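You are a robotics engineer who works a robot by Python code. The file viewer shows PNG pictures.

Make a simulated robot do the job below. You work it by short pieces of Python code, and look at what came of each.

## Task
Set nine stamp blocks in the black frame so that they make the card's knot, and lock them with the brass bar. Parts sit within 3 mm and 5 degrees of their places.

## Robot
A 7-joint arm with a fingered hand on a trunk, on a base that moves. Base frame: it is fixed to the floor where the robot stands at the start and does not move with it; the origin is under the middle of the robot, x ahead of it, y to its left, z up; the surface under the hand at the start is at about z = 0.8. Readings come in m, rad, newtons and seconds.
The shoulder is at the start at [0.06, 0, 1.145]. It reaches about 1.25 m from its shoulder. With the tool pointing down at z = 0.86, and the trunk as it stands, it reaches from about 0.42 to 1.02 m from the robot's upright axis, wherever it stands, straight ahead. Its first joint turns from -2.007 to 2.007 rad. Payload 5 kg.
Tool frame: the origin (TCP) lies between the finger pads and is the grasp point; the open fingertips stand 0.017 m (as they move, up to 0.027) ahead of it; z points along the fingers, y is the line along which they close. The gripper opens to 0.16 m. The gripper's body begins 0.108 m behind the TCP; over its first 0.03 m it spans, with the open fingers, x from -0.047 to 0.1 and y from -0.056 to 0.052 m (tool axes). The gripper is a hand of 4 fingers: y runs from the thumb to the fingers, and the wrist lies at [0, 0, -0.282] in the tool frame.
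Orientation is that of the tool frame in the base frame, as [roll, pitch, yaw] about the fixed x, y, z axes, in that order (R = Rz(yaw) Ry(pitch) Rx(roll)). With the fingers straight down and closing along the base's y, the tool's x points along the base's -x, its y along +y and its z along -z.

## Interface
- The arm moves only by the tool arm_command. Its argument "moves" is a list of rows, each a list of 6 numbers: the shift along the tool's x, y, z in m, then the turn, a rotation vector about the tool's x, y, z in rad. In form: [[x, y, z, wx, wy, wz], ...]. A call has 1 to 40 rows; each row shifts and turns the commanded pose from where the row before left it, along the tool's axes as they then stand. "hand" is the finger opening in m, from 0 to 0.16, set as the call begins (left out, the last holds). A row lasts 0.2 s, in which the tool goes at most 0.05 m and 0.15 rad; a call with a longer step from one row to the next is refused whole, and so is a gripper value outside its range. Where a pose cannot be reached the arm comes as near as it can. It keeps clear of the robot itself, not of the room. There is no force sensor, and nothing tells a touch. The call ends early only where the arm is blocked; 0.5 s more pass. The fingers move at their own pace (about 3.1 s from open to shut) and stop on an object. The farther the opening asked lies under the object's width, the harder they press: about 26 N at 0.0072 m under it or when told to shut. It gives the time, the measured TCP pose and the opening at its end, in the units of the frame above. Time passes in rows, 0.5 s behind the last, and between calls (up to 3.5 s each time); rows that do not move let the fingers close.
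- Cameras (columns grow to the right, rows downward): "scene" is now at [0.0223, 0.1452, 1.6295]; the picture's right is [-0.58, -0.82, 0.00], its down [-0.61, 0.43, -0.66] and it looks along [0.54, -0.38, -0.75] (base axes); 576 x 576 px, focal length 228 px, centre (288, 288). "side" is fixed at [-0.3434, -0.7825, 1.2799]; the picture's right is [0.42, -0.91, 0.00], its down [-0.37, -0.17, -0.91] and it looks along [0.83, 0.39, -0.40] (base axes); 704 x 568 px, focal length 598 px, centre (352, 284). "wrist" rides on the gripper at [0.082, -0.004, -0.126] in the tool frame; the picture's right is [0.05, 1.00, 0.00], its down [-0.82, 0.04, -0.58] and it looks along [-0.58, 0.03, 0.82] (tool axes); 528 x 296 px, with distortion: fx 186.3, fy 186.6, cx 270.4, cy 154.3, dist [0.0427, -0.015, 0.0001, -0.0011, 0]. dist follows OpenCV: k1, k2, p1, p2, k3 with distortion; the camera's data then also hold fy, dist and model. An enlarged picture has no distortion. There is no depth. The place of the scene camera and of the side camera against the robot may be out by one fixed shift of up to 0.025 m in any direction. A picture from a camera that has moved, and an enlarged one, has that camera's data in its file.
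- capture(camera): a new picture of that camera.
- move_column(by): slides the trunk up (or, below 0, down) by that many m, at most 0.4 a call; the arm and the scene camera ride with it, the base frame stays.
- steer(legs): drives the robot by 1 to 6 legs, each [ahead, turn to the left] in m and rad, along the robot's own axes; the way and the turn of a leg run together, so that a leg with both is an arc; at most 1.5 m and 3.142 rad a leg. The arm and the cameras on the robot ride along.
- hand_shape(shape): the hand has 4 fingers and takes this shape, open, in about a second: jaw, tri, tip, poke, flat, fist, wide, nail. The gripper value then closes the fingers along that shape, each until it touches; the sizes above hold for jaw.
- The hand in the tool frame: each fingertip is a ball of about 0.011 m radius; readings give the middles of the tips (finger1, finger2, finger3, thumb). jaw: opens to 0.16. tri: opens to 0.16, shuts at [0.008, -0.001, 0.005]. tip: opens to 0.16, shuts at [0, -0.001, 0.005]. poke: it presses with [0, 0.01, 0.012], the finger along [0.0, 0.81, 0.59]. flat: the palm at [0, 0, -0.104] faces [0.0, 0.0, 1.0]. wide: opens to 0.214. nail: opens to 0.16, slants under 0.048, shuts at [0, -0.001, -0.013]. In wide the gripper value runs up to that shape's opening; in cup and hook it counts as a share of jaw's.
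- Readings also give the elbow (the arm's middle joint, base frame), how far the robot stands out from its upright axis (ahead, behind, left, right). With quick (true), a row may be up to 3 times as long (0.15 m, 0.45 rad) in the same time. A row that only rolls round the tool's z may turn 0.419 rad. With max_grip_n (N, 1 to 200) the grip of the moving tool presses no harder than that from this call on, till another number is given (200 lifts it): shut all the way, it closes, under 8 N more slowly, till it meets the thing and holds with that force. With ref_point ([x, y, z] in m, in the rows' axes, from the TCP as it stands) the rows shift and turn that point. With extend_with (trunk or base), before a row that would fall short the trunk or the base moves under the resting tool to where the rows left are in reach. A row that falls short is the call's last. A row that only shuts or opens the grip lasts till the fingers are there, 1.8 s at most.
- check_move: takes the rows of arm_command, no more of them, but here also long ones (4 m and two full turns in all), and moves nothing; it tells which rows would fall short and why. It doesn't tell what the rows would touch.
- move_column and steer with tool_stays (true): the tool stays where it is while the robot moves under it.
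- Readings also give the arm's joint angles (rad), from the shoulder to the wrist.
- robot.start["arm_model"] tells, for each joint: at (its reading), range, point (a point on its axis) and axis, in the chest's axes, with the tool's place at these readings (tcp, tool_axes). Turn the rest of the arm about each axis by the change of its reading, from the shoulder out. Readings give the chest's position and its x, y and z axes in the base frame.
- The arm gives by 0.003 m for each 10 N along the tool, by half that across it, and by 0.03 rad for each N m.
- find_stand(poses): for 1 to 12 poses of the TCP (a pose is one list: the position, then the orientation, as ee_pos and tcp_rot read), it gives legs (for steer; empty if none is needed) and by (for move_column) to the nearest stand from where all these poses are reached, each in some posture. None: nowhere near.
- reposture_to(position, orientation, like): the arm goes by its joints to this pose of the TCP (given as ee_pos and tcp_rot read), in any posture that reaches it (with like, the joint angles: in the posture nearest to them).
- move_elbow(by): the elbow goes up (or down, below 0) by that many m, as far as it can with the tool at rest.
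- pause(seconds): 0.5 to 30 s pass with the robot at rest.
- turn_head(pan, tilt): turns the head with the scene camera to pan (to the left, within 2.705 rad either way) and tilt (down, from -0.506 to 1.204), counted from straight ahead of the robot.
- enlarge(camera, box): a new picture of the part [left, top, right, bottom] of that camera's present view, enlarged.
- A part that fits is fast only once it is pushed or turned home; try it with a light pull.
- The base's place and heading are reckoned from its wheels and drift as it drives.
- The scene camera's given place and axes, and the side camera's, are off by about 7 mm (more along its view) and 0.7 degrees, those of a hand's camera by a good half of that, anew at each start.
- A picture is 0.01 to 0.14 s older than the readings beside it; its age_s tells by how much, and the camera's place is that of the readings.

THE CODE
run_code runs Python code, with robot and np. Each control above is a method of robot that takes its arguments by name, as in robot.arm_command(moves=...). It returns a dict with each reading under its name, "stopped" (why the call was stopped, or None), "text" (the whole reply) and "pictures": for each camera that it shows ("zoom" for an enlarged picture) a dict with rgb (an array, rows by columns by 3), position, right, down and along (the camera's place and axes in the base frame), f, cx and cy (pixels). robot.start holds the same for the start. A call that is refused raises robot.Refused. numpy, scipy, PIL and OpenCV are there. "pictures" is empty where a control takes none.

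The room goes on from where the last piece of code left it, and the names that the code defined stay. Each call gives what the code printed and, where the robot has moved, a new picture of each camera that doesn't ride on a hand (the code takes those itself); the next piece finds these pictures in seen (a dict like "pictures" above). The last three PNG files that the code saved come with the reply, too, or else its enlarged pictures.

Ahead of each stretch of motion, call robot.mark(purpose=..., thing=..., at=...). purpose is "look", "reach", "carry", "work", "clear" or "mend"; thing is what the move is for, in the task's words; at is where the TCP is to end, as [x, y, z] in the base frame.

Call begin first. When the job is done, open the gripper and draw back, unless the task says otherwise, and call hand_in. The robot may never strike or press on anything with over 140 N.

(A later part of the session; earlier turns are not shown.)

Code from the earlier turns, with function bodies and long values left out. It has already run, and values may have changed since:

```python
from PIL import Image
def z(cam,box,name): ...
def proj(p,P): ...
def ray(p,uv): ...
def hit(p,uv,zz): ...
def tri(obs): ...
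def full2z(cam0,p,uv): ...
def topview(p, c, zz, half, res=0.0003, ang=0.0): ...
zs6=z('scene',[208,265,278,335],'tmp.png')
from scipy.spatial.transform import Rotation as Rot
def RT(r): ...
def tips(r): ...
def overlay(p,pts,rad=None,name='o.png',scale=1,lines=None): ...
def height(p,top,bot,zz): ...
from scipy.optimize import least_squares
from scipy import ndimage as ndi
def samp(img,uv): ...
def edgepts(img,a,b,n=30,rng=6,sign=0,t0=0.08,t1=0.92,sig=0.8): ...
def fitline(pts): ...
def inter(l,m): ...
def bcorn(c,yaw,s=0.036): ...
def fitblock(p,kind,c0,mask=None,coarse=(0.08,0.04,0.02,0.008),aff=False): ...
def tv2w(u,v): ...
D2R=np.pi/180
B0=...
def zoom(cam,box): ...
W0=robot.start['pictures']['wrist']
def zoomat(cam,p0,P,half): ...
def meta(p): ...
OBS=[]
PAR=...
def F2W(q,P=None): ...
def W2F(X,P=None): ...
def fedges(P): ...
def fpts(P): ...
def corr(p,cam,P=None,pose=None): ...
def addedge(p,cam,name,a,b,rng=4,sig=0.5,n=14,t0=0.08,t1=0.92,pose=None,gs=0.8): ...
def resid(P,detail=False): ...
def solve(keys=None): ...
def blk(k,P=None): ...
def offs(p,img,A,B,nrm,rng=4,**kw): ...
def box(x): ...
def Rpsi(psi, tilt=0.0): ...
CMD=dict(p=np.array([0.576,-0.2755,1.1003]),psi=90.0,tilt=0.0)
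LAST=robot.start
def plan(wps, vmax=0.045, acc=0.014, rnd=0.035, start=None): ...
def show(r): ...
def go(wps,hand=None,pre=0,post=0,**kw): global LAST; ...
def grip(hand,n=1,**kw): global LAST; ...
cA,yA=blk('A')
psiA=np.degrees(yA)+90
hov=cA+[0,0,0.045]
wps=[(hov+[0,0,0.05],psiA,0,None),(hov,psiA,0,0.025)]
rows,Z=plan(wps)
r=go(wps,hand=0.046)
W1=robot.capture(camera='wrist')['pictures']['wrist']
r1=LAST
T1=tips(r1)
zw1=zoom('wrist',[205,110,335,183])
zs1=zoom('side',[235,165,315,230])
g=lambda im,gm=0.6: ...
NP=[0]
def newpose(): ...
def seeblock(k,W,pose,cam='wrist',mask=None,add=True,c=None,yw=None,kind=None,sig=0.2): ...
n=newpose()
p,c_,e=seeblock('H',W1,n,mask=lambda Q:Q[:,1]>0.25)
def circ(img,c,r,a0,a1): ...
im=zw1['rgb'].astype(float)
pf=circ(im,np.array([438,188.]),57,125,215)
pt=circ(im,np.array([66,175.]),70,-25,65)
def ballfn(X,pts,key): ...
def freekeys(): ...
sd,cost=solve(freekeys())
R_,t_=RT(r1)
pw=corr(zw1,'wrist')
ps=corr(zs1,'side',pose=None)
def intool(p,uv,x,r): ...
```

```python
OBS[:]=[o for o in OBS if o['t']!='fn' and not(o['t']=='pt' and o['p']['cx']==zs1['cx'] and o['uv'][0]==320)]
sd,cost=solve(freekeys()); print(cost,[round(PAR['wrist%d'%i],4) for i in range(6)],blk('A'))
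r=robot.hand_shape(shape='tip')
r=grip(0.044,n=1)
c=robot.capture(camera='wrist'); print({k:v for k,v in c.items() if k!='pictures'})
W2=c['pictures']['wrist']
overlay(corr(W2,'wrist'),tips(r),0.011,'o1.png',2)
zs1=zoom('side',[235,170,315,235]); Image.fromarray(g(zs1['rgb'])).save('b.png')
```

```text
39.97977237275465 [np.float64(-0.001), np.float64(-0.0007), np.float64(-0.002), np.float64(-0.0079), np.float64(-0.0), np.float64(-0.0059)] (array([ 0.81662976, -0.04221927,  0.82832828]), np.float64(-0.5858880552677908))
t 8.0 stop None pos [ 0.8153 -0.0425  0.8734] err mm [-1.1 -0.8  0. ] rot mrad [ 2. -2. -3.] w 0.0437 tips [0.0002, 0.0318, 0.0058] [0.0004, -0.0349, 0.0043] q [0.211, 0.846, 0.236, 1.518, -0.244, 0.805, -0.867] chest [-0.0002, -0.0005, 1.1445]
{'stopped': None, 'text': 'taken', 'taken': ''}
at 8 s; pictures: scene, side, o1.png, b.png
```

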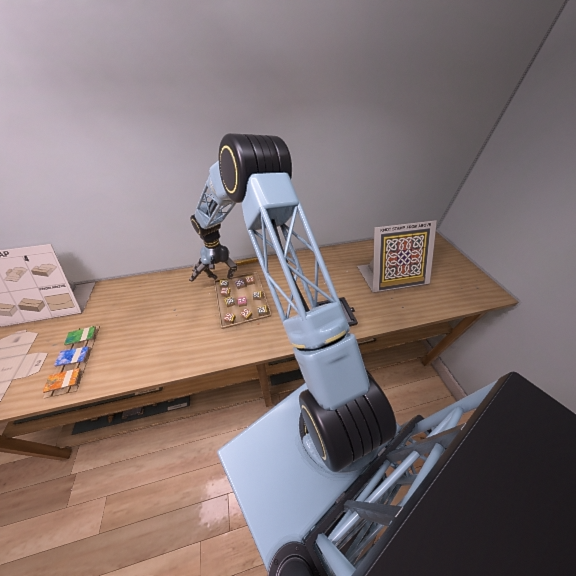

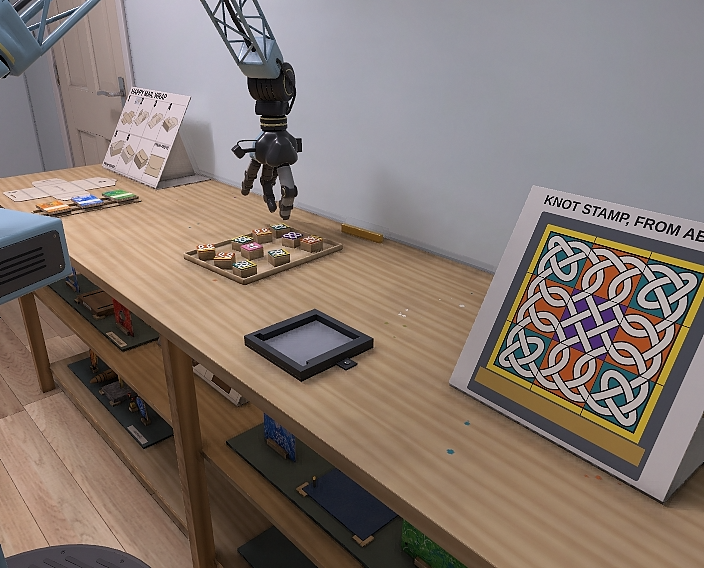

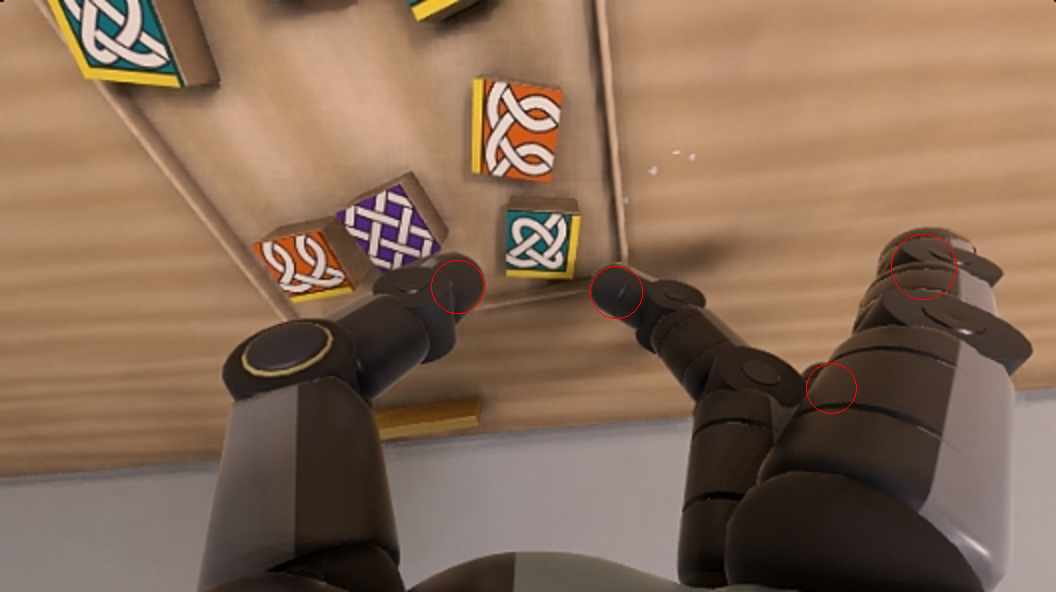

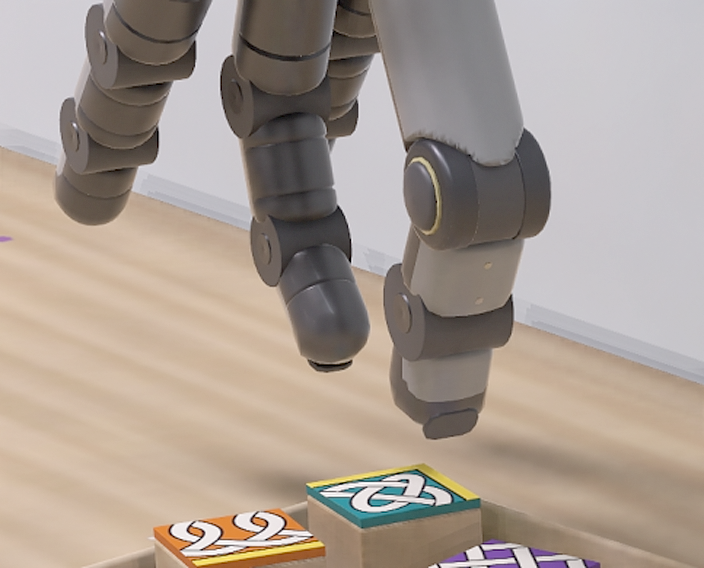

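```python
r2=LAST; n=newpose()
for k in 'AB': p,c_,e=seeblock(k,W2,n); print(k,e)
p,c_,e=seeblock('P',W2,n,mask=lambda Q:Q[:,1]>0.3); print(e)
sd,cost=solve(freekeys()); print(cost,[round(PAR['wrist%d'%i],4) for i in range(6)],blk('A'))
for q in range(3): print([round(PAR['q%d_%d'%(q,i)]*1000,2) for i in range(6)])
zw2=zoom('wrist',[205,105,335,178]); Image.fromarray(g(zw2['rgb'])).resize((1056,592),Image.BICUBIC).save('a.png')
zs2b=zoom('side',[258,196,300,230]); overlay(corr({**zs2b,'rgb':g(zs2b['rgb'])},'side'),tips(r2),0.011,'b.png')
zs2c=zoom('scene',[200,250,250,300]); overlay(corr({**zs2c,'rgb':g(zs2c['rgb'])},'scene'),tips(r2),0.011,'c.png')
R_,t_=RT(r2); ps=corr(zs1,'side')
for nm,uv in dict(fbot=(330,372),tbot=(449,436)).items():
    o=(ps['position']-t_)@R_; d=ray(ps,np.array(uv,float))@R_; print(nm,[((o+d*(y-o[1])/d[1])*1000).round(1) for y in((0.031,0.035) if nm[0]=='f' else(-0.035,-0.039))])
```

```text
A 13.01915588282223
B 5.107913585693455
3.9590194050907455
45.755726444487 [np.float64(-0.0008), np.float64(-0.0007), np.float64(-0.002), np.float64(-0.0078), np.float64(-0.0001), np.float64(-0.0057)] (array([ 0.81625275, -0.0423171 ,  0.82855362]), np.float64(-0.5852026306791508))
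[np.float64(-0.26), np.float64(-0.45), np.float64(-0.41), np.float64(0.05), np.float64(0.05), np.float64(0.23)]
[np.float64(-0.03), np.float64(-0.15), np.float64(0.67), np.float64(-0.54), np.float64(0.05), np.float64(1.16)]
[np.float64(1.04), np.float64(0.31), np.float64(0.05), np.float64(0.23), np.float64(-0.19), np.float64(-1.96)]
fbot [array([ 2.6, 31. , 18.8]), array([ 0.8, 35. , 20.1])]
tbot [array([ -1.5, -35. ,  20.1]), array([  0.4, -39. ,  18.7])]
at 8 s; pictures: a.png, b.png, c.png
```

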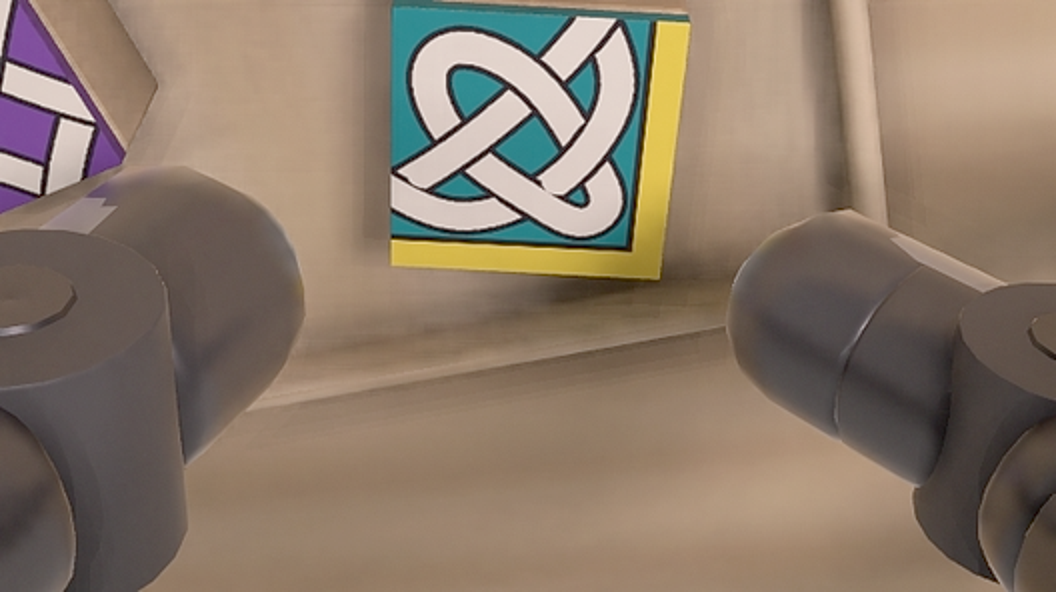

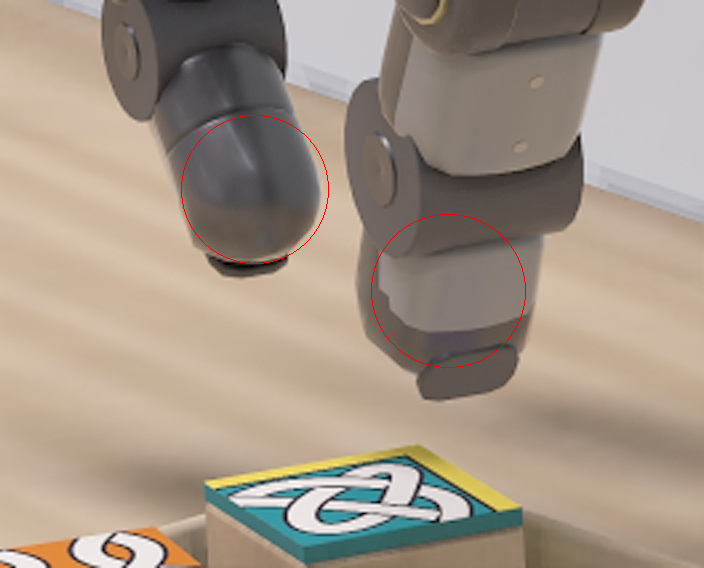

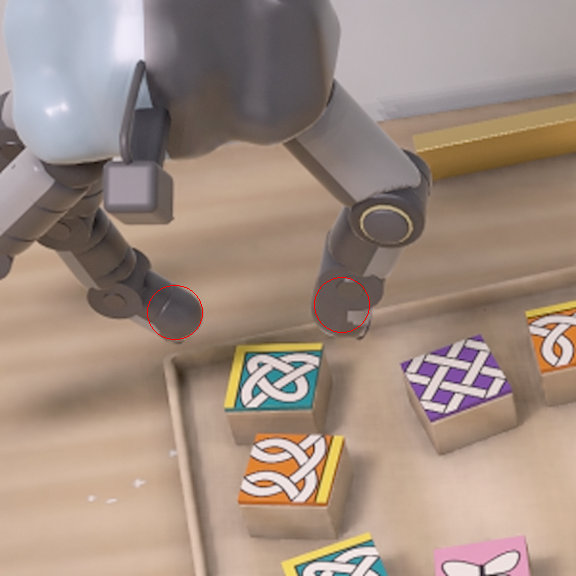

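```python
PHI=np.degrees(PAR['fyaw'])
pc_=corr(zs6,'scene'); 
Xp=hit(pc_,proj(zs6,np.array([tv2w(*uv) for uv in[(446,497),(546,507),(536,609),(436,599)]])),PAR['bz']); PINK=Xp; print(Xp.mean(0))
def wrap(a): return (a+180)%360-180
# name, cell (far,left), target yaw of template top rel. to frame, psi at the frame rel. to frame
PLAN=[('A',(1,1),0,90),('F',(1,-1),-90,90),('H',(1,0),0,0),('B',(0,-1),-90,90),('G',(-1,-1),180,90),('E',(0,1),90,-90),('C',(-1,1),90,90),('D',(-1,0),180,0),('P',(0,0),0,0)]
def room(k,psi,others):
    c,yw=blk(k); R=Rpsi(psi).as_matrix(); out=[]
    for lo,hi,rr in((0.032,0.035,0.0115),(-0.038,-0.035,0.0135)):
        best=(1,None)
        for o in others:
            C=PINK if o=='pink' else bcorn(*blk(o),0.0355); E=np.concatenate([np.linspace(C[i],C[(i+1)%4],30) for i in range(4)]); q=(E-c)@R
            d=np.hypot(q[:,0],q[:,1]-np.clip(q[:,1],lo,hi)).min()-rr
            if d<best[0]: best=(d,o)
        out.append((round(best[0]*1000,1),best[1]))
    return out
left=list('ABCDEFGHP')+['pink']
for k,cell,ty,pf_ in PLAN:
    left.remove(k); dl=wrap(PHI+ty-np.degrees(blk(k)[1])); pt_=wrap(PHI+pf_-dl)
    print(k,'turn',round(dl),'psi tray',round(pt_),room(k,pt_,left),'| across',room(k,pt_+90,left))
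```

```text
[ 0.67063505 -0.0614255   0.82855362]
A turn 11 psi tray 56 [(np.float64(32.6), 'B'), (np.float64(0.6), 'P')] | across [(np.float64(-11.1), 'B'), (np.float64(46.0), 'P')]
F turn 3 psi tray 64 [(np.float64(-0.5), 'E'), (np.float64(63.7), 'G')] | across [(np.float64(39.2), 'E'), (np.float64(17.8), 'G')]
H turn -4 psi tray -19 [(np.float64(32.3), 'P'), (np.float64(19.1), 'P')] | across [(np.float64(-10.4), 'P'), (np.float64(56.0), 'P')]
B turn 15 psi tray 52 [(np.float64(50.5), 'C'), (np.float64(17.4), 'P')] | across [(np.float64(3.6), 'C'), (np.float64(25.2), 'P')]
G turn -77 psi tray 145 [(np.float64(34.1), 'pink'), (np.float64(56.4), 'P')] | across [(np.float64(72.5), 'pink'), (np.float64(5.5), 'pink')]
E turn -133 psi tray 21 [(np.float64(18.7), 'D'), (np.float64(63.7), 'D')] | across [(np.float64(19.7), 'D'), (np.float64(22.5), 'pink')]
C turn 78 psi tray -10 [(np.float64(39.6), 'pink'), (np.float64(16.1), 'pink')] | across [(np.float64(49.8), 'D'), (np.float64(-11.3), 'pink')]
D turn -66 psi tray 44 [(np.float64(74.6), 'pink'), (np.float64(61.2), 'pink')] | across [(np.float64(93.6), 'pink'), (np.float64(23.7), 'pink')]
P turn -15 psi tray -7 [(np.float64(111.2), 'pink'), (np.float64(42.0), 'pink')] | across [(np.float64(72.7), 'pink'), (np.float64(89.2), 'pink')]
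at 8 s; pictures: none, as the robot has not moved
```

```python
MS=[]
def mount(W,r):
    R_,t_=RT(r); A=np.array([W['right'],W['down'],W['along']]).T; return (W['position']-t_)@R_, Rot.from_matrix(R_.T@A)
for W,r in((W0,robot.start),(W1,r1),(W2,r2)): MS.append(mount(W,r)); print(MS[-1][0],MS[-1][1].as_rotvec())
MP=np.mean([m[0] for m in MS],0); MR=Rot.concatenate([m[1] for m in MS]).mean().as_matrix()
def toolcam(p):
    q=dict(p); q['position']=MP.copy(); q['right'],q['down'],q['along']=MR.T; return corr(q,'wrist')
def truepose(W,pose):
    pc=corr(W,'wrist',pose=pose); pt=toolcam(W)
    A=np.array([pc['right'],pc['down'],pc['along']]).T; B=np.array([pt['right'],pt['down'],pt['along']]).T
    R_=A@B.T; return R_, pc['position']-R_@pt['position']
R_,t_=truepose(W2,2); print('true',t_,'cmd',CMD, (Rpsi(CMD['psi']).inv()*Rot.from_matrix(R_)).as_rotvec())
c,yw=blk('A'); GZ=0.006
tgt=c+[0,0,GZ]+Rpsi(psiA).apply([0,0.0005,0]); tgt=CMD['p']+(tgt-t_); print(tgt)
r=go([(tgt,psiA,0,0.014)],hand=0.0405)
r=grip(0.0,max_grip_n=8)
Wg=robot.capture(camera='wrist')['pictures']['wrist']; zg=zoom('wrist',[205,105,335,178]); Image.fromarray(g(zg['rgb'])).resize((1056,592),Image.BICUBIC).save('a.png')
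zs_=zoom('side',[255,205,305,245]); Image.fromarray(g(zs_['rgb'])).save('b.png')
```

```text
[ 0.08107358 -0.00227399 -0.12508251] [-0.48843436 -0.46495579  1.46676455]
[ 0.08286322 -0.00285815 -0.12539561] [-0.49157041 -0.46609231  1.47156818]
[ 0.08347897 -0.00390665 -0.12546115] [-0.49229702 -0.46467378  1.46838725]
true [ 0.81512704 -0.04236696  0.87365395] cmd {'p': array([ 0.81637141, -0.04167842,  0.87336872]), 'psi': np.float64(56.48567735929646), 'tilt': np.float64(0.0)} [ 0.00012935 -0.0026651  -0.00215946]
[ 0.8177732  -0.04121168  0.8342684 ]
4 rows t 9.2 stop None pos [ 0.8165 -0.0408  0.8354] err mm [-1.3  0.4  1.1] rot mrad [ 2. -0. -3.] w 0.039 tips [0.0005, 0.0304, 0.0071] [0.0002, -0.0329, 0.0056] q [0.201, 0.899, 0.223, 1.511, -0.255, 0.757, -0.859] chest [-0.0003, -0.0004, 1.1445]
t 10.5 stop None pos [ 0.8168 -0.0411  0.8339] err mm [-1.   0.1 -0.4] rot mrad [ 2. -0. -3.] w 0.0314 tips [0.0005, 0.026, 0.0064] [0.0, -0.0279, 0.0039] q [0.201, 0.901, 0.223, 1.511, -0.255, 0.757, -0.859] chest [-0.0001, -0.0005, 1.1445]
at 10 s; pictures: scene, side, a.png, b.png
```

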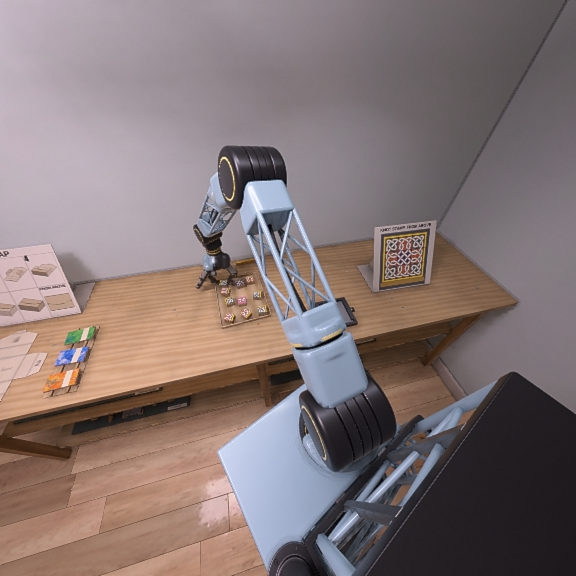

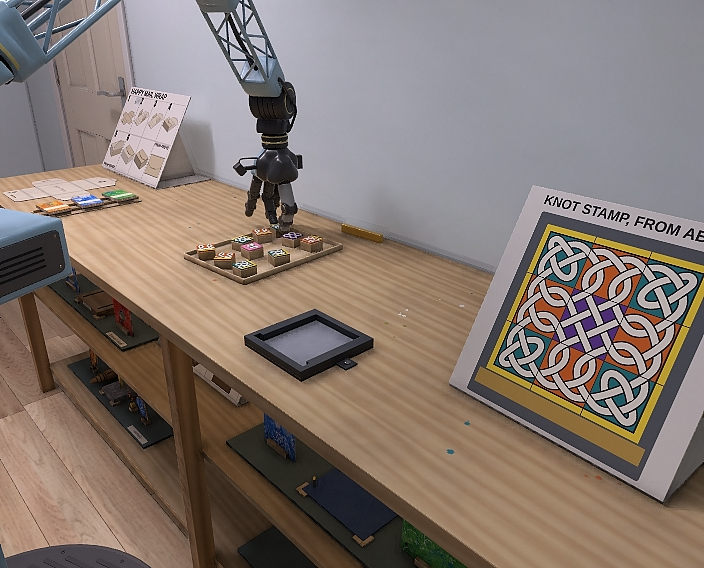

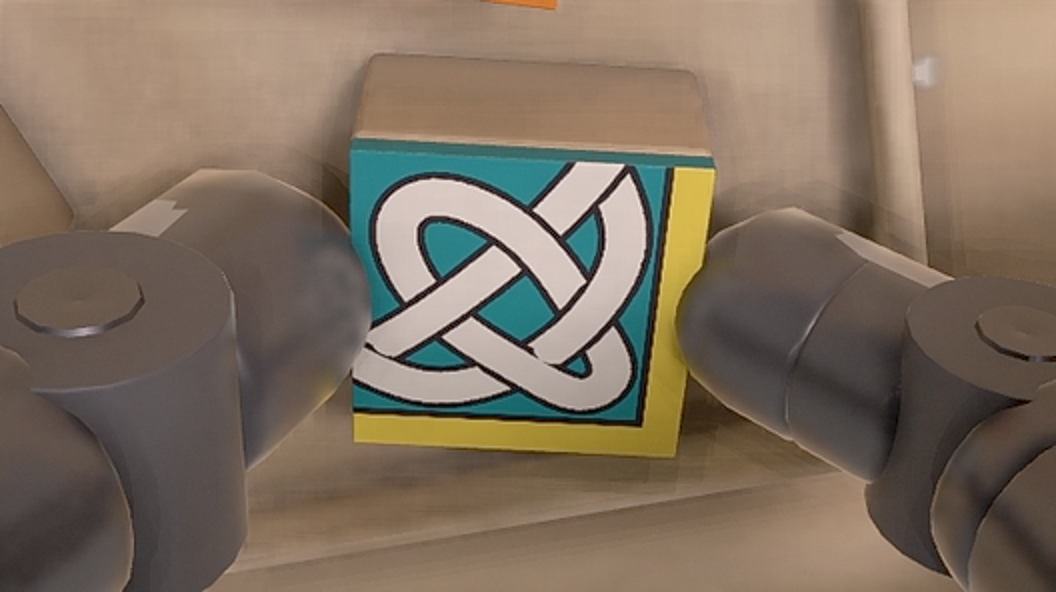

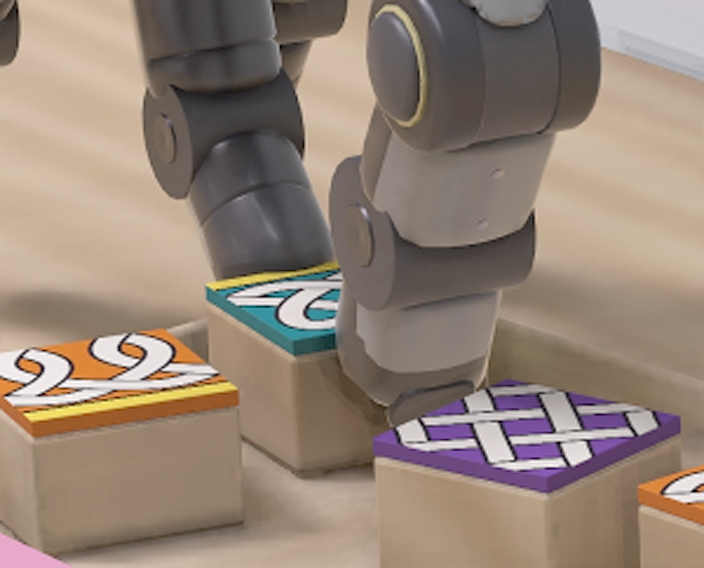

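```python
def heldcorn(x): # x: centre of top (tool), rotvec; template top along +a
    s=PAR['bs']/2; L=np.array([[s,s,0],[s,-s,0],[-s,-s,0],[-s,s,0]]); return Rot.from_rotvec(x[3:]).apply(L)+x[:3]
def held(kind,rel,x0=None,save=None):
    # rel = template yaw - psi (deg)
    p=zoom('wrist',[212,103,326,167]); pt=toolcam(p)
    R0=Rpsi(0).inv()*Rot.from_euler('z',rel,degrees=True)
    if x0 is None: x0=np.r_[0,-0.0005,GZ,R0.as_rotvec()]
    C0_=heldcorn(x0)
    def mask(Q):
        X=C0_[0]+Q[:,:1]*(C0_[1]-C0_[0])+Q[:,1:]*(C0_[3]-C0_[0]); return ~((np.abs(X[:,1])>0.0135)&(np.abs(X[:,0])<0.011))
    c,e=fitblock(p,kind,proj(pt,C0_),mask=mask,coarse=(0.08,0.04,0.02,0.008))
    def f(d): return (proj(pt,heldcorn(np.r_[d[:3],(Rot.from_rotvec(d[3:])*R0).as_rotvec()]))-c).ravel()
    s=least_squares(f,np.r_[x0[:3],0,0,0],x_scale=[.001]*3+[.02]*3)
    print('held: fit',round(e,1),'res',np.abs(s.fun).max().round(2),'centre mm',(s.x[:3]*1000).round(2),'rot deg',np.degrees(s.x[3:]).round(2))
    if save: Image.fromarray(g(p['rgb'],0.75)).save(save)
    return np.r_[s.x[:3],(Rot.from_rotvec(s.x[3:])*R0).as_rotvec()]
h0=held('c',-90)
robot.mark(purpose='carry',thing='teal corner stamp block',at=[float(x) for x in F2W([0.0365,0.0365,0.019])])
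r=go([(CMD['p']+[0,0,0.03],psiA,0,0.02)])
h1=held('c',-90,save='a.png')
zs_=zoom('side',[255,195,305,235]); Image.fromarray(g(zs_['rgb'])).save('b.png')
```

```text
held: fit 19.0 res 0.24 centre mm [ 0.23 -0.35  5.43] rot deg [-0.07  0.2   0.13]
3 rows t 11.5 stop None pos [ 0.8175 -0.039   0.866 ] err mm [-0.3  2.2  1.7] rot mrad [ 2. -2. -3.] w 0.0315 tips [0.0005, 0.026, 0.0064] [0.0, -0.0279, 0.0039] q [0.206, 0.859, 0.232, 1.513, -0.246, 0.796, -0.866] chest [-0.0002, -0.0005, 1.1445]
held: fit 19.9 res 0.25 centre mm [ 0.22 -0.34  5.49] rot deg [-0.21  0.18  0.13]
at 12 s; pictures: scene, side, a.png, b.png
```

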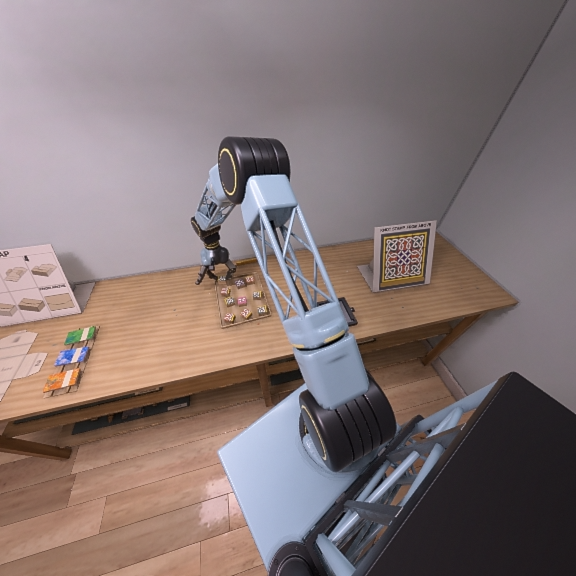

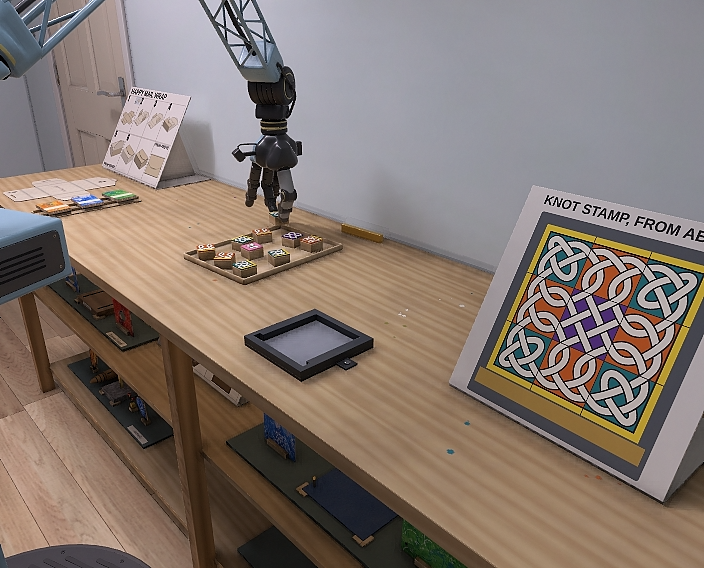

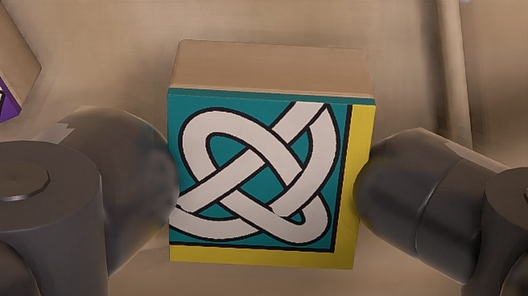

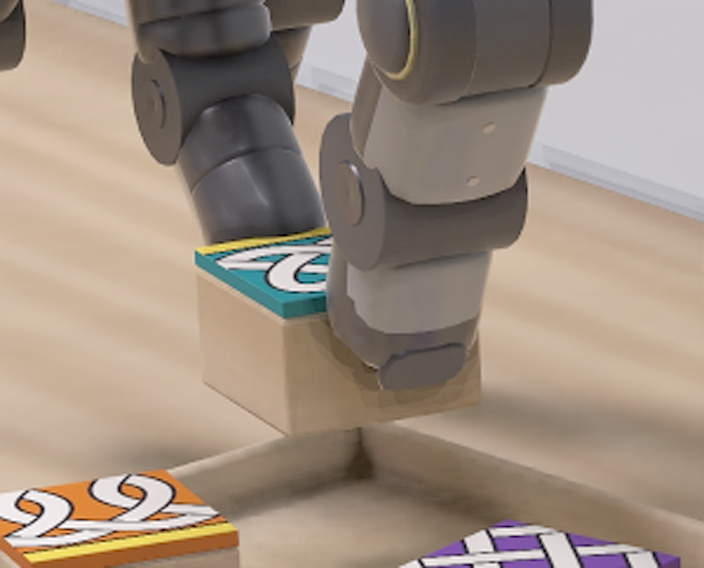

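```python
def place_pose(h,fxy,ztop,yaw_deg):
    # TCP pose that puts the held block's top centre at frame xy, height ztop, with its template yaw = yaw_deg
    Rb=(Rpsi(0)*Rot.from_rotvec(h[3:])).as_matrix(); rel=np.degrees(np.arctan2(Rb[1,0]-Rb[0,1],Rb[0,0]+Rb[1,1]))
    psi=wrap(yaw_deg-rel); X=F2W([fxy[0],fxy[1],0]); X[2]=ztop
    return X-Rpsi(psi).apply(h[:3]),psi
PHI=np.degrees(PAR['fyaw']); FLOOR=PAR['fz']-PAR['fd']; print(PHI,FLOOR)
p_,psi_=place_pose(h1,(0.035,0.035),PAR['fz']+0.023+0.007,PHI)
print(p_,psi_)
cur=CMD['p'].copy(); top=0.895
r=go([(np.r_[cur[:2]+0.1*(p_-cur)[:2],top],CMD['psi'],0,None),(np.r_[p_[:2],top-0.005],psi_,0,None),(p_,psi_,0,0.016)],post=1)
W3=robot.capture(camera='wrist')['pictures']['wrist']; r3=LAST
h2=held('c',-90)
zf3=zoom('wrist',[150,5,400,145])
overlay(corr({**zf3,'rgb':g(zf3['rgb'])},'wrist'),[],name='a.png',scale=2,lines=[F2W(e) for e in fedges(PAR).values()])
zs_=zoom('side',[240,270,380,383]); Image.fromarray(g(zs_['rgb'])).save('b.png')
```

```text
-22.28093396183094 0.8057210278675513
[ 0.43495175 -0.34209316  0.85317077] 67.84905698855158
16 rows t 15.2 stop None pos [ 0.4347 -0.3434  0.8529] err mm [-0.3 -1.3 -0.3] rot mrad [1. 0. 2.] w 0.0001 tips [0.0009, 0.0074, 0.0059] [0.0, -0.0122, 0.0039] q [0.956, 0.565, 0.25, 2.217, -0.354, 0.394, -1.597] chest [-0.0001, -0.0007, 1.1445]
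held: fit 37.6 res 43.23 centre mm [-61.79  -2.23 106.22] rot deg [100.82  -1.41   1.97]
at 15 s; pictures: scene, side, a.png, b.png
```

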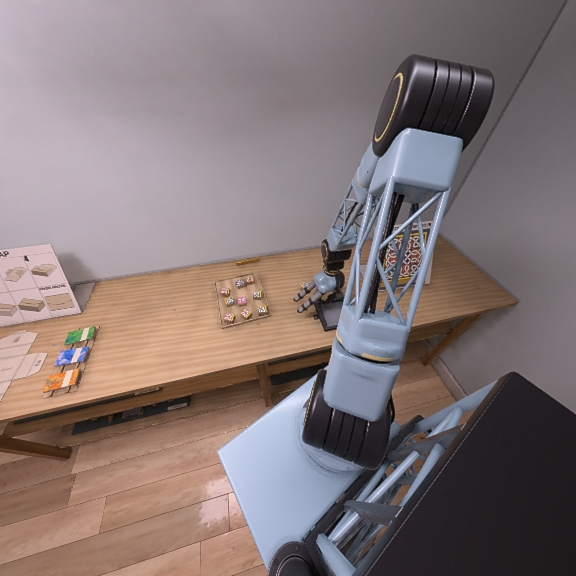

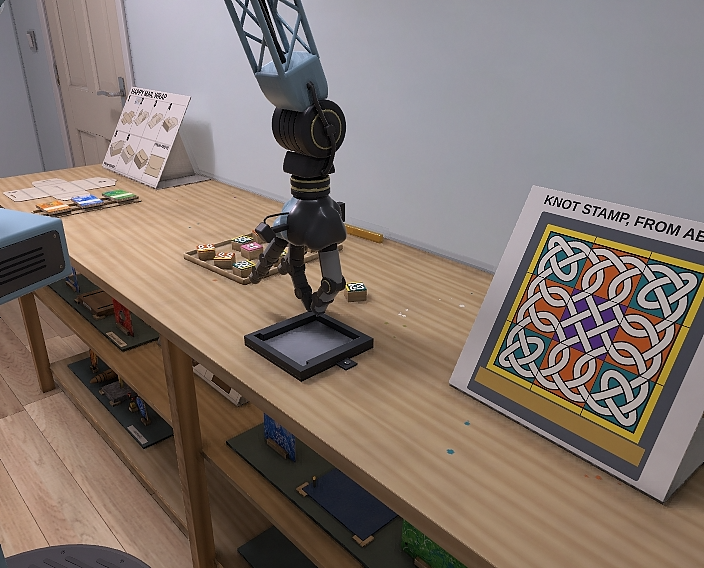

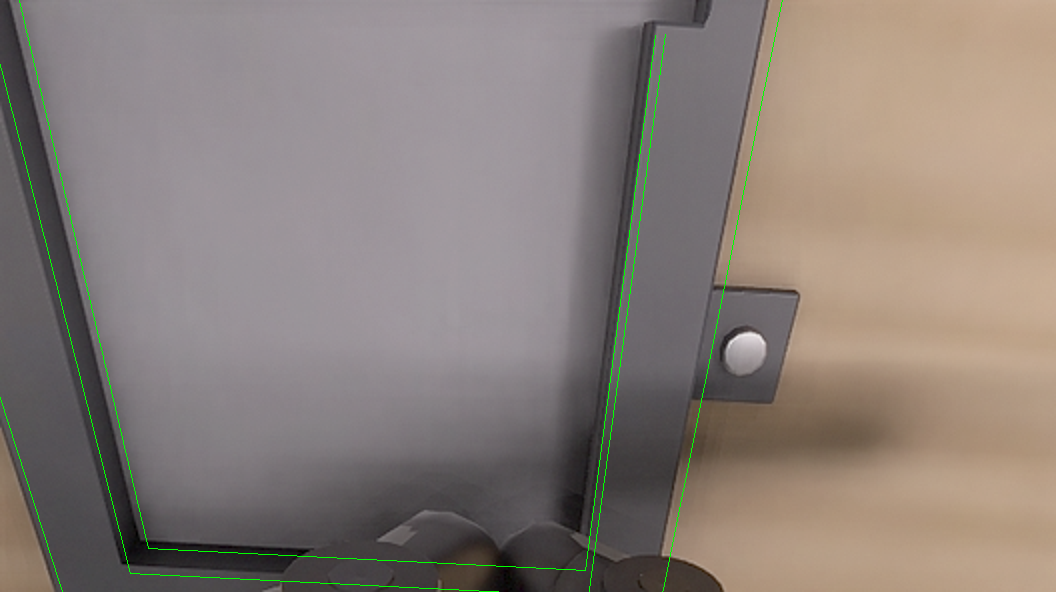

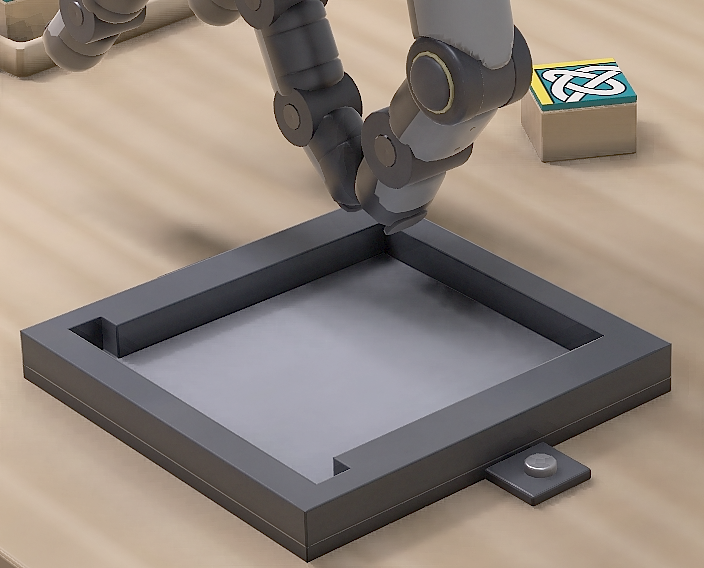

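```python
# wider priors for the noisy picture poses
import inspect
def resid(P,detail=False,obs=None):
    R=[];FE=fedges(P);FP=fpts(P);cache={}
    for o in (obs if obs is not None else OBS):
        key=(id(o['p']),o.get('pose'))
        if key not in cache: cache[key]=corr(o['p'],o['cam'],P,o.get('pose'))
        p=cache[key]
        if o['t']=='blk': k=o['k']; r=(proj(p,bcorn([P[k+'x'],P[k+'y'],P.get(k+'z',P['bz'])],P[k+'a'],P['bs']))-o['uv']).ravel()
        elif o['t']=='pt': r=proj(p,o['X'])-o['uv']
        elif o['t']=='fpt': r=proj(p,F2W(FP[o['k']],P))-o['uv']
        elif o['t']=='edge':
            a,b=proj(p,F2W(FE[o['k']],P)); d=(b-a)/np.linalg.norm(b-a); r=((o['uv']-a)@np.array([-d[1],d[0]]))*np.sqrt(3/len(o['uv']))
        else: r=o['fn'](p,P)
        if detail: print(o['cam'],o['t'],o.get('k'),o.get('pose'),np.sqrt(np.mean(r**2)).round(2),r.mean().round(2))
        R.append(r/o['sig'])
    for cam,(st,sr) in dict(side=(0.015,0.012),scene=(0.015,0.012),wrist=(0.003,0.006)).items():
        R.append([P[cam+str(i)]/(st if i<3 else sr) for i in range(6)])
    R.append([P[k]/(0.0008 if int(k[-1])<3 else 0.0018) for k in P if k[0]=='q'])
    return np.concatenate(R)
def fedges(P):
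    hw,hl,nl,nw,ow,of,on,fd=[P[k] for k in('hw','hl','nl','nw','ow','of','on','fd')]; nr=P.get('nr',nw)
    return dict(oF=[[of,ow,0],[of,-ow,0]],oN=[[-on,ow,0],[-on,-ow,0]],oL=[[of,ow,0],[-on,ow,0]],oR=[[of,-ow,0],[-on,-ow,0]],
      iF=[[hl,hw,0],[hl,-hw,0]],iL=[[hl,hw,0],[-hl,hw,0]],iR=[[hl,-hw,0],[-hl,-hw,0]],iN=[[-hl-nl,hw,0],[-hl-nl,-hw,0]],
      bF=[[hl,hw,-fd],[hl,-hw,-fd]],bL=[[hl,hw,-fd],[-hl,hw,-fd]],bR=[[hl,-hw,-fd],[-hl,-hw,-fd]],bN=[[-hl-nl,hw,-fd],[-hl-nl,-hw,-fd]],
      sL=[[-hl,hw,0],[-hl,hw+nw,0]],sR=[[-hl,-hw,0],[-hl,-hw-nw,0]],eL=[[-hl,hw+nw,0],[-hl-nl,hw+nw,0]],eR=[[-hl,-hw-nw,0],[-hl-nl,-hw-nw,0]])
zf4=zoom('wrist',[110,0,400,162]); Image.fromarray(g(zf4['rgb'])).resize((1056,592),Image.BICUBIC).save('a.png')
S1=robot.capture(camera='side')['pictures']['side']; C1=robot.capture(camera='scene')['pictures']['scene']
za=zoom('side',[300,245,417,339]); pz=corr(za,'side')
cA2=hit(pz,full2z(zs_,za,(585,80)),0.8235); print(cA2)
best=None
for yw in(-35,-25,-15,-45):
    c_,e=fitblock(za,'c',proj(pz,bcorn(cA2,yw*D2R,0.0355)),aff=True)
    if best is None or e<best[1]: best=(c_,e)
X=hit(pz,best[0],0.8235); print(best[1],X.mean(0),np.linalg.norm(X-np.roll(X,1,0),axis=1),np.degrees(np.arctan2(*(X[0]+X[1]-X[2]-X[3])[1::-1])))
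zt7=zoom('scene',[208,265,278,335]); pz7=corr(zt7,'scene')
for k in 'BCDEFGHP':
    c_,e=fitblock(zt7,B0[k][0],proj(pz7,bcorn(*blk(k),0.0355)),aff=True,coarse=(0.04,0.02,0.008)); print(k,round(e,1),((hit(pz7,c_,PAR['bz']).mean(0)-blk(k)[0])*1000).round(2))
Image.fromarray(za['rgb']).save('b.png')
```

```text
[ 0.58446527 -0.34929786  0.8235    ]
42.28998899824685 [ 0.58490042 -0.34956839  0.8235    ] [0.03597734 0.03532741 0.03597734 0.03532741] -50.61199421672042
B 7.1 [0.05 0.03 0.  ]
C 10.5 [0.05 0.01 0.  ]
D 7.2 [0.05 0.01 0.  ]
E 8.2 [0.04 0.02 0.  ]
F 7.2 [0.03 0.04 0.  ]
G 7.4 [-0.    0.04  0.  ]
H 11.3 [0.01 0.05 0.  ]
P 11.0 [0.04 0.02 0.  ]
at 15 s; pictures: a.png, b.png
```

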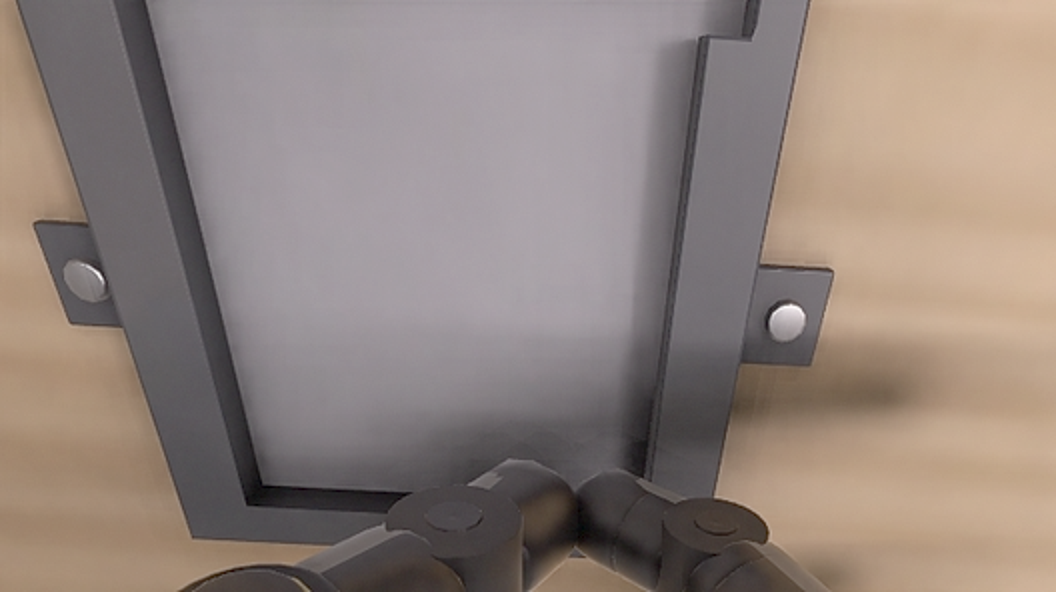

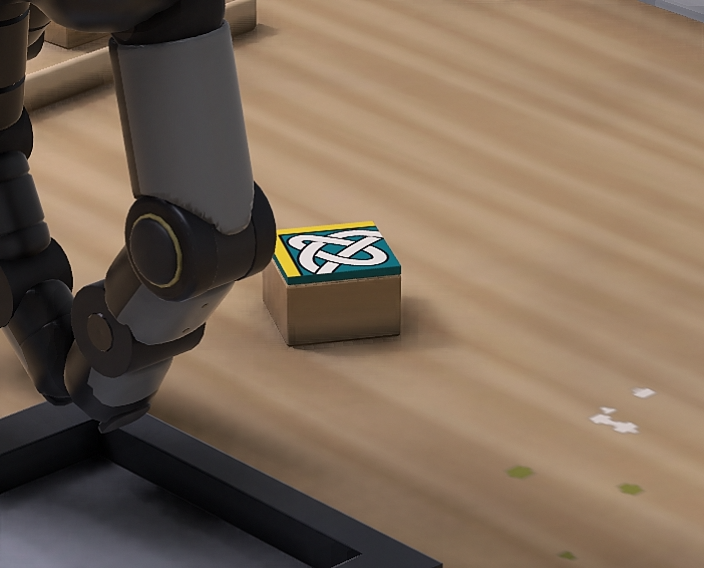

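```python
n=newpose(); n3=n
for nm,a,b in [('oL',(810,5),(717,495)),('iR',(121,3),(246,504)),('bR',(146,3),(262,486)),('oR',(16,3),(190,537)),('iF',(246,504),(385,511)),('bF',(262,486),(410,492)),('oF',(190,537),(320,545)),('bL',(699,45),(646,465))]:
    print(addedge(zf4,'wrist',nm,np.array(a)/2,np.array(b)/2,rng=2,sig=0.3,pose=n))
sd,cost=solve(freekeys()); print(cost)
for k in sd:
    if k[0] not in 'BCDEFGHP': print(k,round(PAR[k],4),round(sd[k],4),end=' | ')
print(); resid(PAR,True,[o for o in OBS if o.get('pose')==n]);
R_,t_=truepose(W3,n); print('true',t_,'cmd',CMD,'read',r3['ee_pos'])
pz=corr(za,'side'); X=hit(pz,best[0],PAR['bz']-0.005); cA2=X.mean(0); print(cA2)
robot.mark(purpose='mend',thing='dropped teal corner stamp block',at=[float(x) for x in cA2])
r=go([(np.r_[cA2[:2],cA2[2]+0.04],40,0,0.035)],hand=0.046,post=1)
W4=robot.capture(camera='wrist')['pictures']['wrist']; r4=LAST
PAR.update(A2x=cA2[0],A2y=cA2[1],A2z=cA2[2],A2a=-50.6*D2R)
n=newpose(); p,c_,e=seeblock('A2',W4,n); print(e); Image.fromarray(p['rgb']).save('a.png')
p,c_,e=seeblock('A2',S1,None,cam='side'); print(e); Image.fromarray(p['rgb']).save('b.png')
```

```text
('oL', np.int64(12), np.float64(0.19), np.float64(31.8))
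('iR', np.int64(12), np.float64(0.2), np.float64(13.4))
('bR', np.int64(14), np.float64(0.03), np.float64(37.5))
('oR', np.int64(14), np.float64(0.21), np.float64(27.8))
('iF', np.int64(14), np.float64(0.06), np.float64(19.1))
('bF', np.int64(14), np.float64(0.04), np.float64(30.6))
('oF', np.int64(14), np.float64(0.04), np.float64(37.4))
('bL', np.int64(14), np.float64(0.21), np.float64(15.3))
52.96359228315484
fx 0.3881 0.0007 | fy -0.3616 0.0005 | fyaw -0.3903 0.0019 | fz 0.817 0.0005 | hw 0.0546 0.0001 | hl 0.0545 0.0001 | nl 0.0127 0.0002 | nw 0.0079 0.0003 | ow 0.0724 0.0001 | of 0.0663 0.0002 | on 0.0787 0.0002 | fd 0.012 0.0001 | bs 0.0356 0.0001 | bz 0.8279 0.0005 | Ax 0.817 0.0007 | Ay -0.0422 0.0005 | Aa -0.5868 0.0019 | side0 -0.0085 0.0019 | side1 0.0056 0.0006 | side2 0.0096 0.0021 | side3 0.0043 0.0002 | side4 0.0 0.0016 | side5 -0.0008 0.0008 | scene0 -0.0126 0.0014 | scene1 -0.0003 0.0007 | scene2 0.0105 0.0017 | scene3 0.0045 0.0006 | scene4 0.0135 0.0014 | scene5 0.0085 0.0013 | wrist0 -0.0002 0.0006 | wrist1 -0.0004 0.0005 | wrist2 -0.0018 0.0006 | wrist3 -0.0078 0.0012 | wrist4 -0.0006 0.0015 | wrist5 -0.0042 0.0018 | q0_0 -0.0011 0.0007 | q0_1 -0.0014 0.0007 | q0_2 -0.0003 0.0006 | q0_3 0.0004 0.0013 | q0_4 -0.0003 0.0013 | q0_5 0.0002 0.0012 | q1_0 0.0 0.0006 | q1_1 -0.0002 0.0005 | q1_2 0.0005 0.0005 | q1_3 -0.0009 0.0012 | q1_4 0.0003 0.0013 | q1_5 0.0011 0.0012 | q2_0 0.0011 0.0006 | q2_1 0.0003 0.0005 | q2_2 -0.0001 0.0005 | q2_3 -0.0001 0.0013 | q2_4 0.0002 0.0013 | q2_5 -0.0021 0.0012 | q3_0 0.0008 0.0009 | q3_1 0.0005 0.0007 | q3_2 0.0004 0.0005 | q3_3 0.0007 0.0018 | q3_4 -0.0008 0.0018 | q3_5 0.0007 0.0014 | 
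wrist edge oL 3 0.15 0.11
wrist edge iR 3 0.26 0.16
wrist edge bR 3 0.01 0.0
wrist edge oR 3 0.14 -0.08
wrist edge iF 3 0.04 0.02
wrist edge bF 3 0.03 -0.02
wrist edge oF 3 0.02 0.01
wrist edge bL 3 0.19 -0.16
true [ 0.43401887 -0.34253337  0.85276205] cmd {'p': array([ 0.43495175, -0.34209316,  0.85317077]), 'psi': np.float64(67.84905698855158), 'tilt': np.float64(0.0)} read [0.4347, -0.3434, 0.8529]
[ 0.58441302 -0.35002657  0.82289013]
8 rows t 17.2 stop None pos [ 0.5844 -0.3522  0.8628] err mm [-0.  -2.2 -0.1] rot mrad [ 3.  4. -0.] w 0.0451 tips [-0.0005, 0.0328, 0.0059] [0.0005, -0.035, 0.0036] q [0.71, 0.681, 0.152, 1.892, -0.176, 0.585, -1.143] chest [-0.0001, -0.0007, 1.1445]
50.39433043526784
45.77879585123222
at 17 s; pictures: scene, side, a.png, b.png
```

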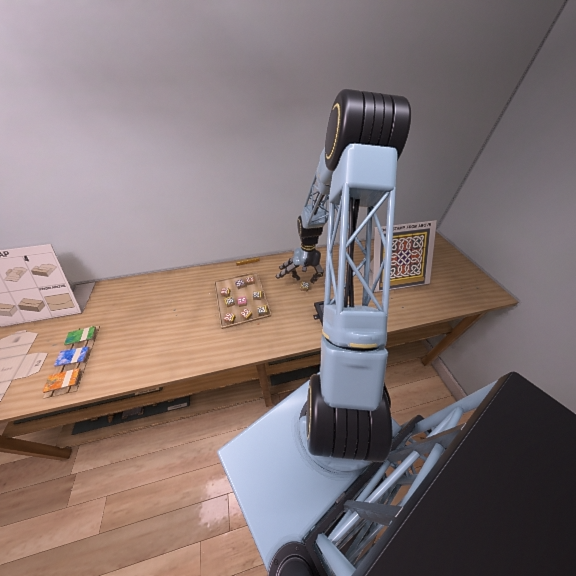

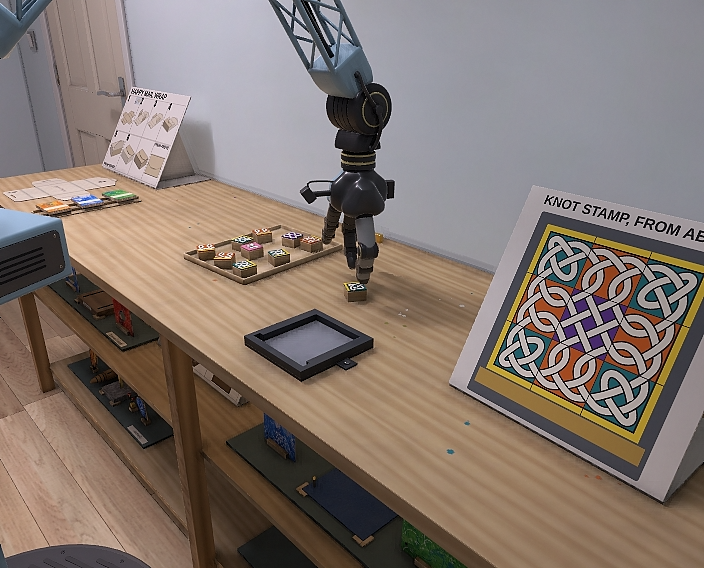

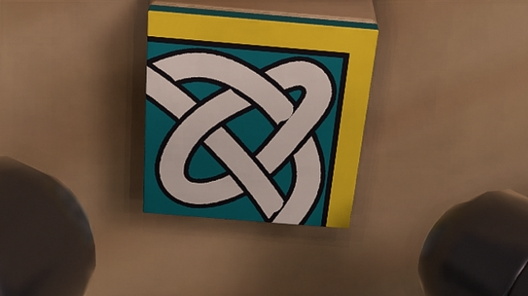

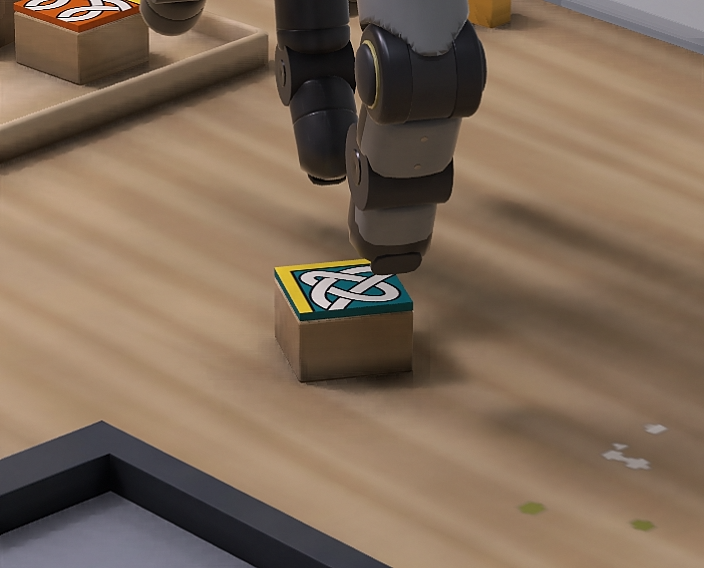

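```python
OBS[:]=OBS[:-2]; PAR['A2a']=39.4*D2R
p,c_,e=seeblock('A2',W4,n); print(e)
p,c_,e=seeblock('A2',C1,None,cam='scene'); print(e)
p,c_,e=seeblock('A2',S1,None,cam='side',mask=lambda Q:Q[:,0]+Q[:,1]*0<0.6); print(e)
sd,cost=solve(freekeys()); print(cost,blk('A2'),PAR['bz'],PAR['fz'],[round(PAR['wrist%d'%i],4) for i in range(6)])
resid(PAR,True,OBS[-3:])
R_,t_=truepose(W4,n); print('true',t_,'cmd',CMD,(Rpsi(CMD['psi']).inv()*Rot.from_matrix(R_)).as_rotvec())
```

```text
10.508943217096613
11.310750985313717
10.458895681734335
59.12395966949246 (array([ 0.58045385, -0.34875095,  0.82381599]), np.float64(0.6695935423948053)) 0.8278577346290296 0.8169810702297616 [np.float64(-0.0003), np.float64(-0.0005), np.float64(-0.0021), np.float64(-0.0082), np.float64(-0.0007), np.float64(-0.0044)]
wrist blk A2 4 0.1 -0.01
scene blk A2 None 0.08 -0.02
side blk A2 None 0.19 0.01
true [ 0.58491603 -0.35245333  0.86223817] cmd {'p': array([ 0.58441302, -0.35002657,  0.86289013]), 'psi': np.float64(40.0), 'tilt': np.float64(0.0)} [ 0.00254404  0.00193606 -0.00373948]
at 17 s; pictures: 078_zoom.png, 079_zoom.png, 080_zoom.png
```

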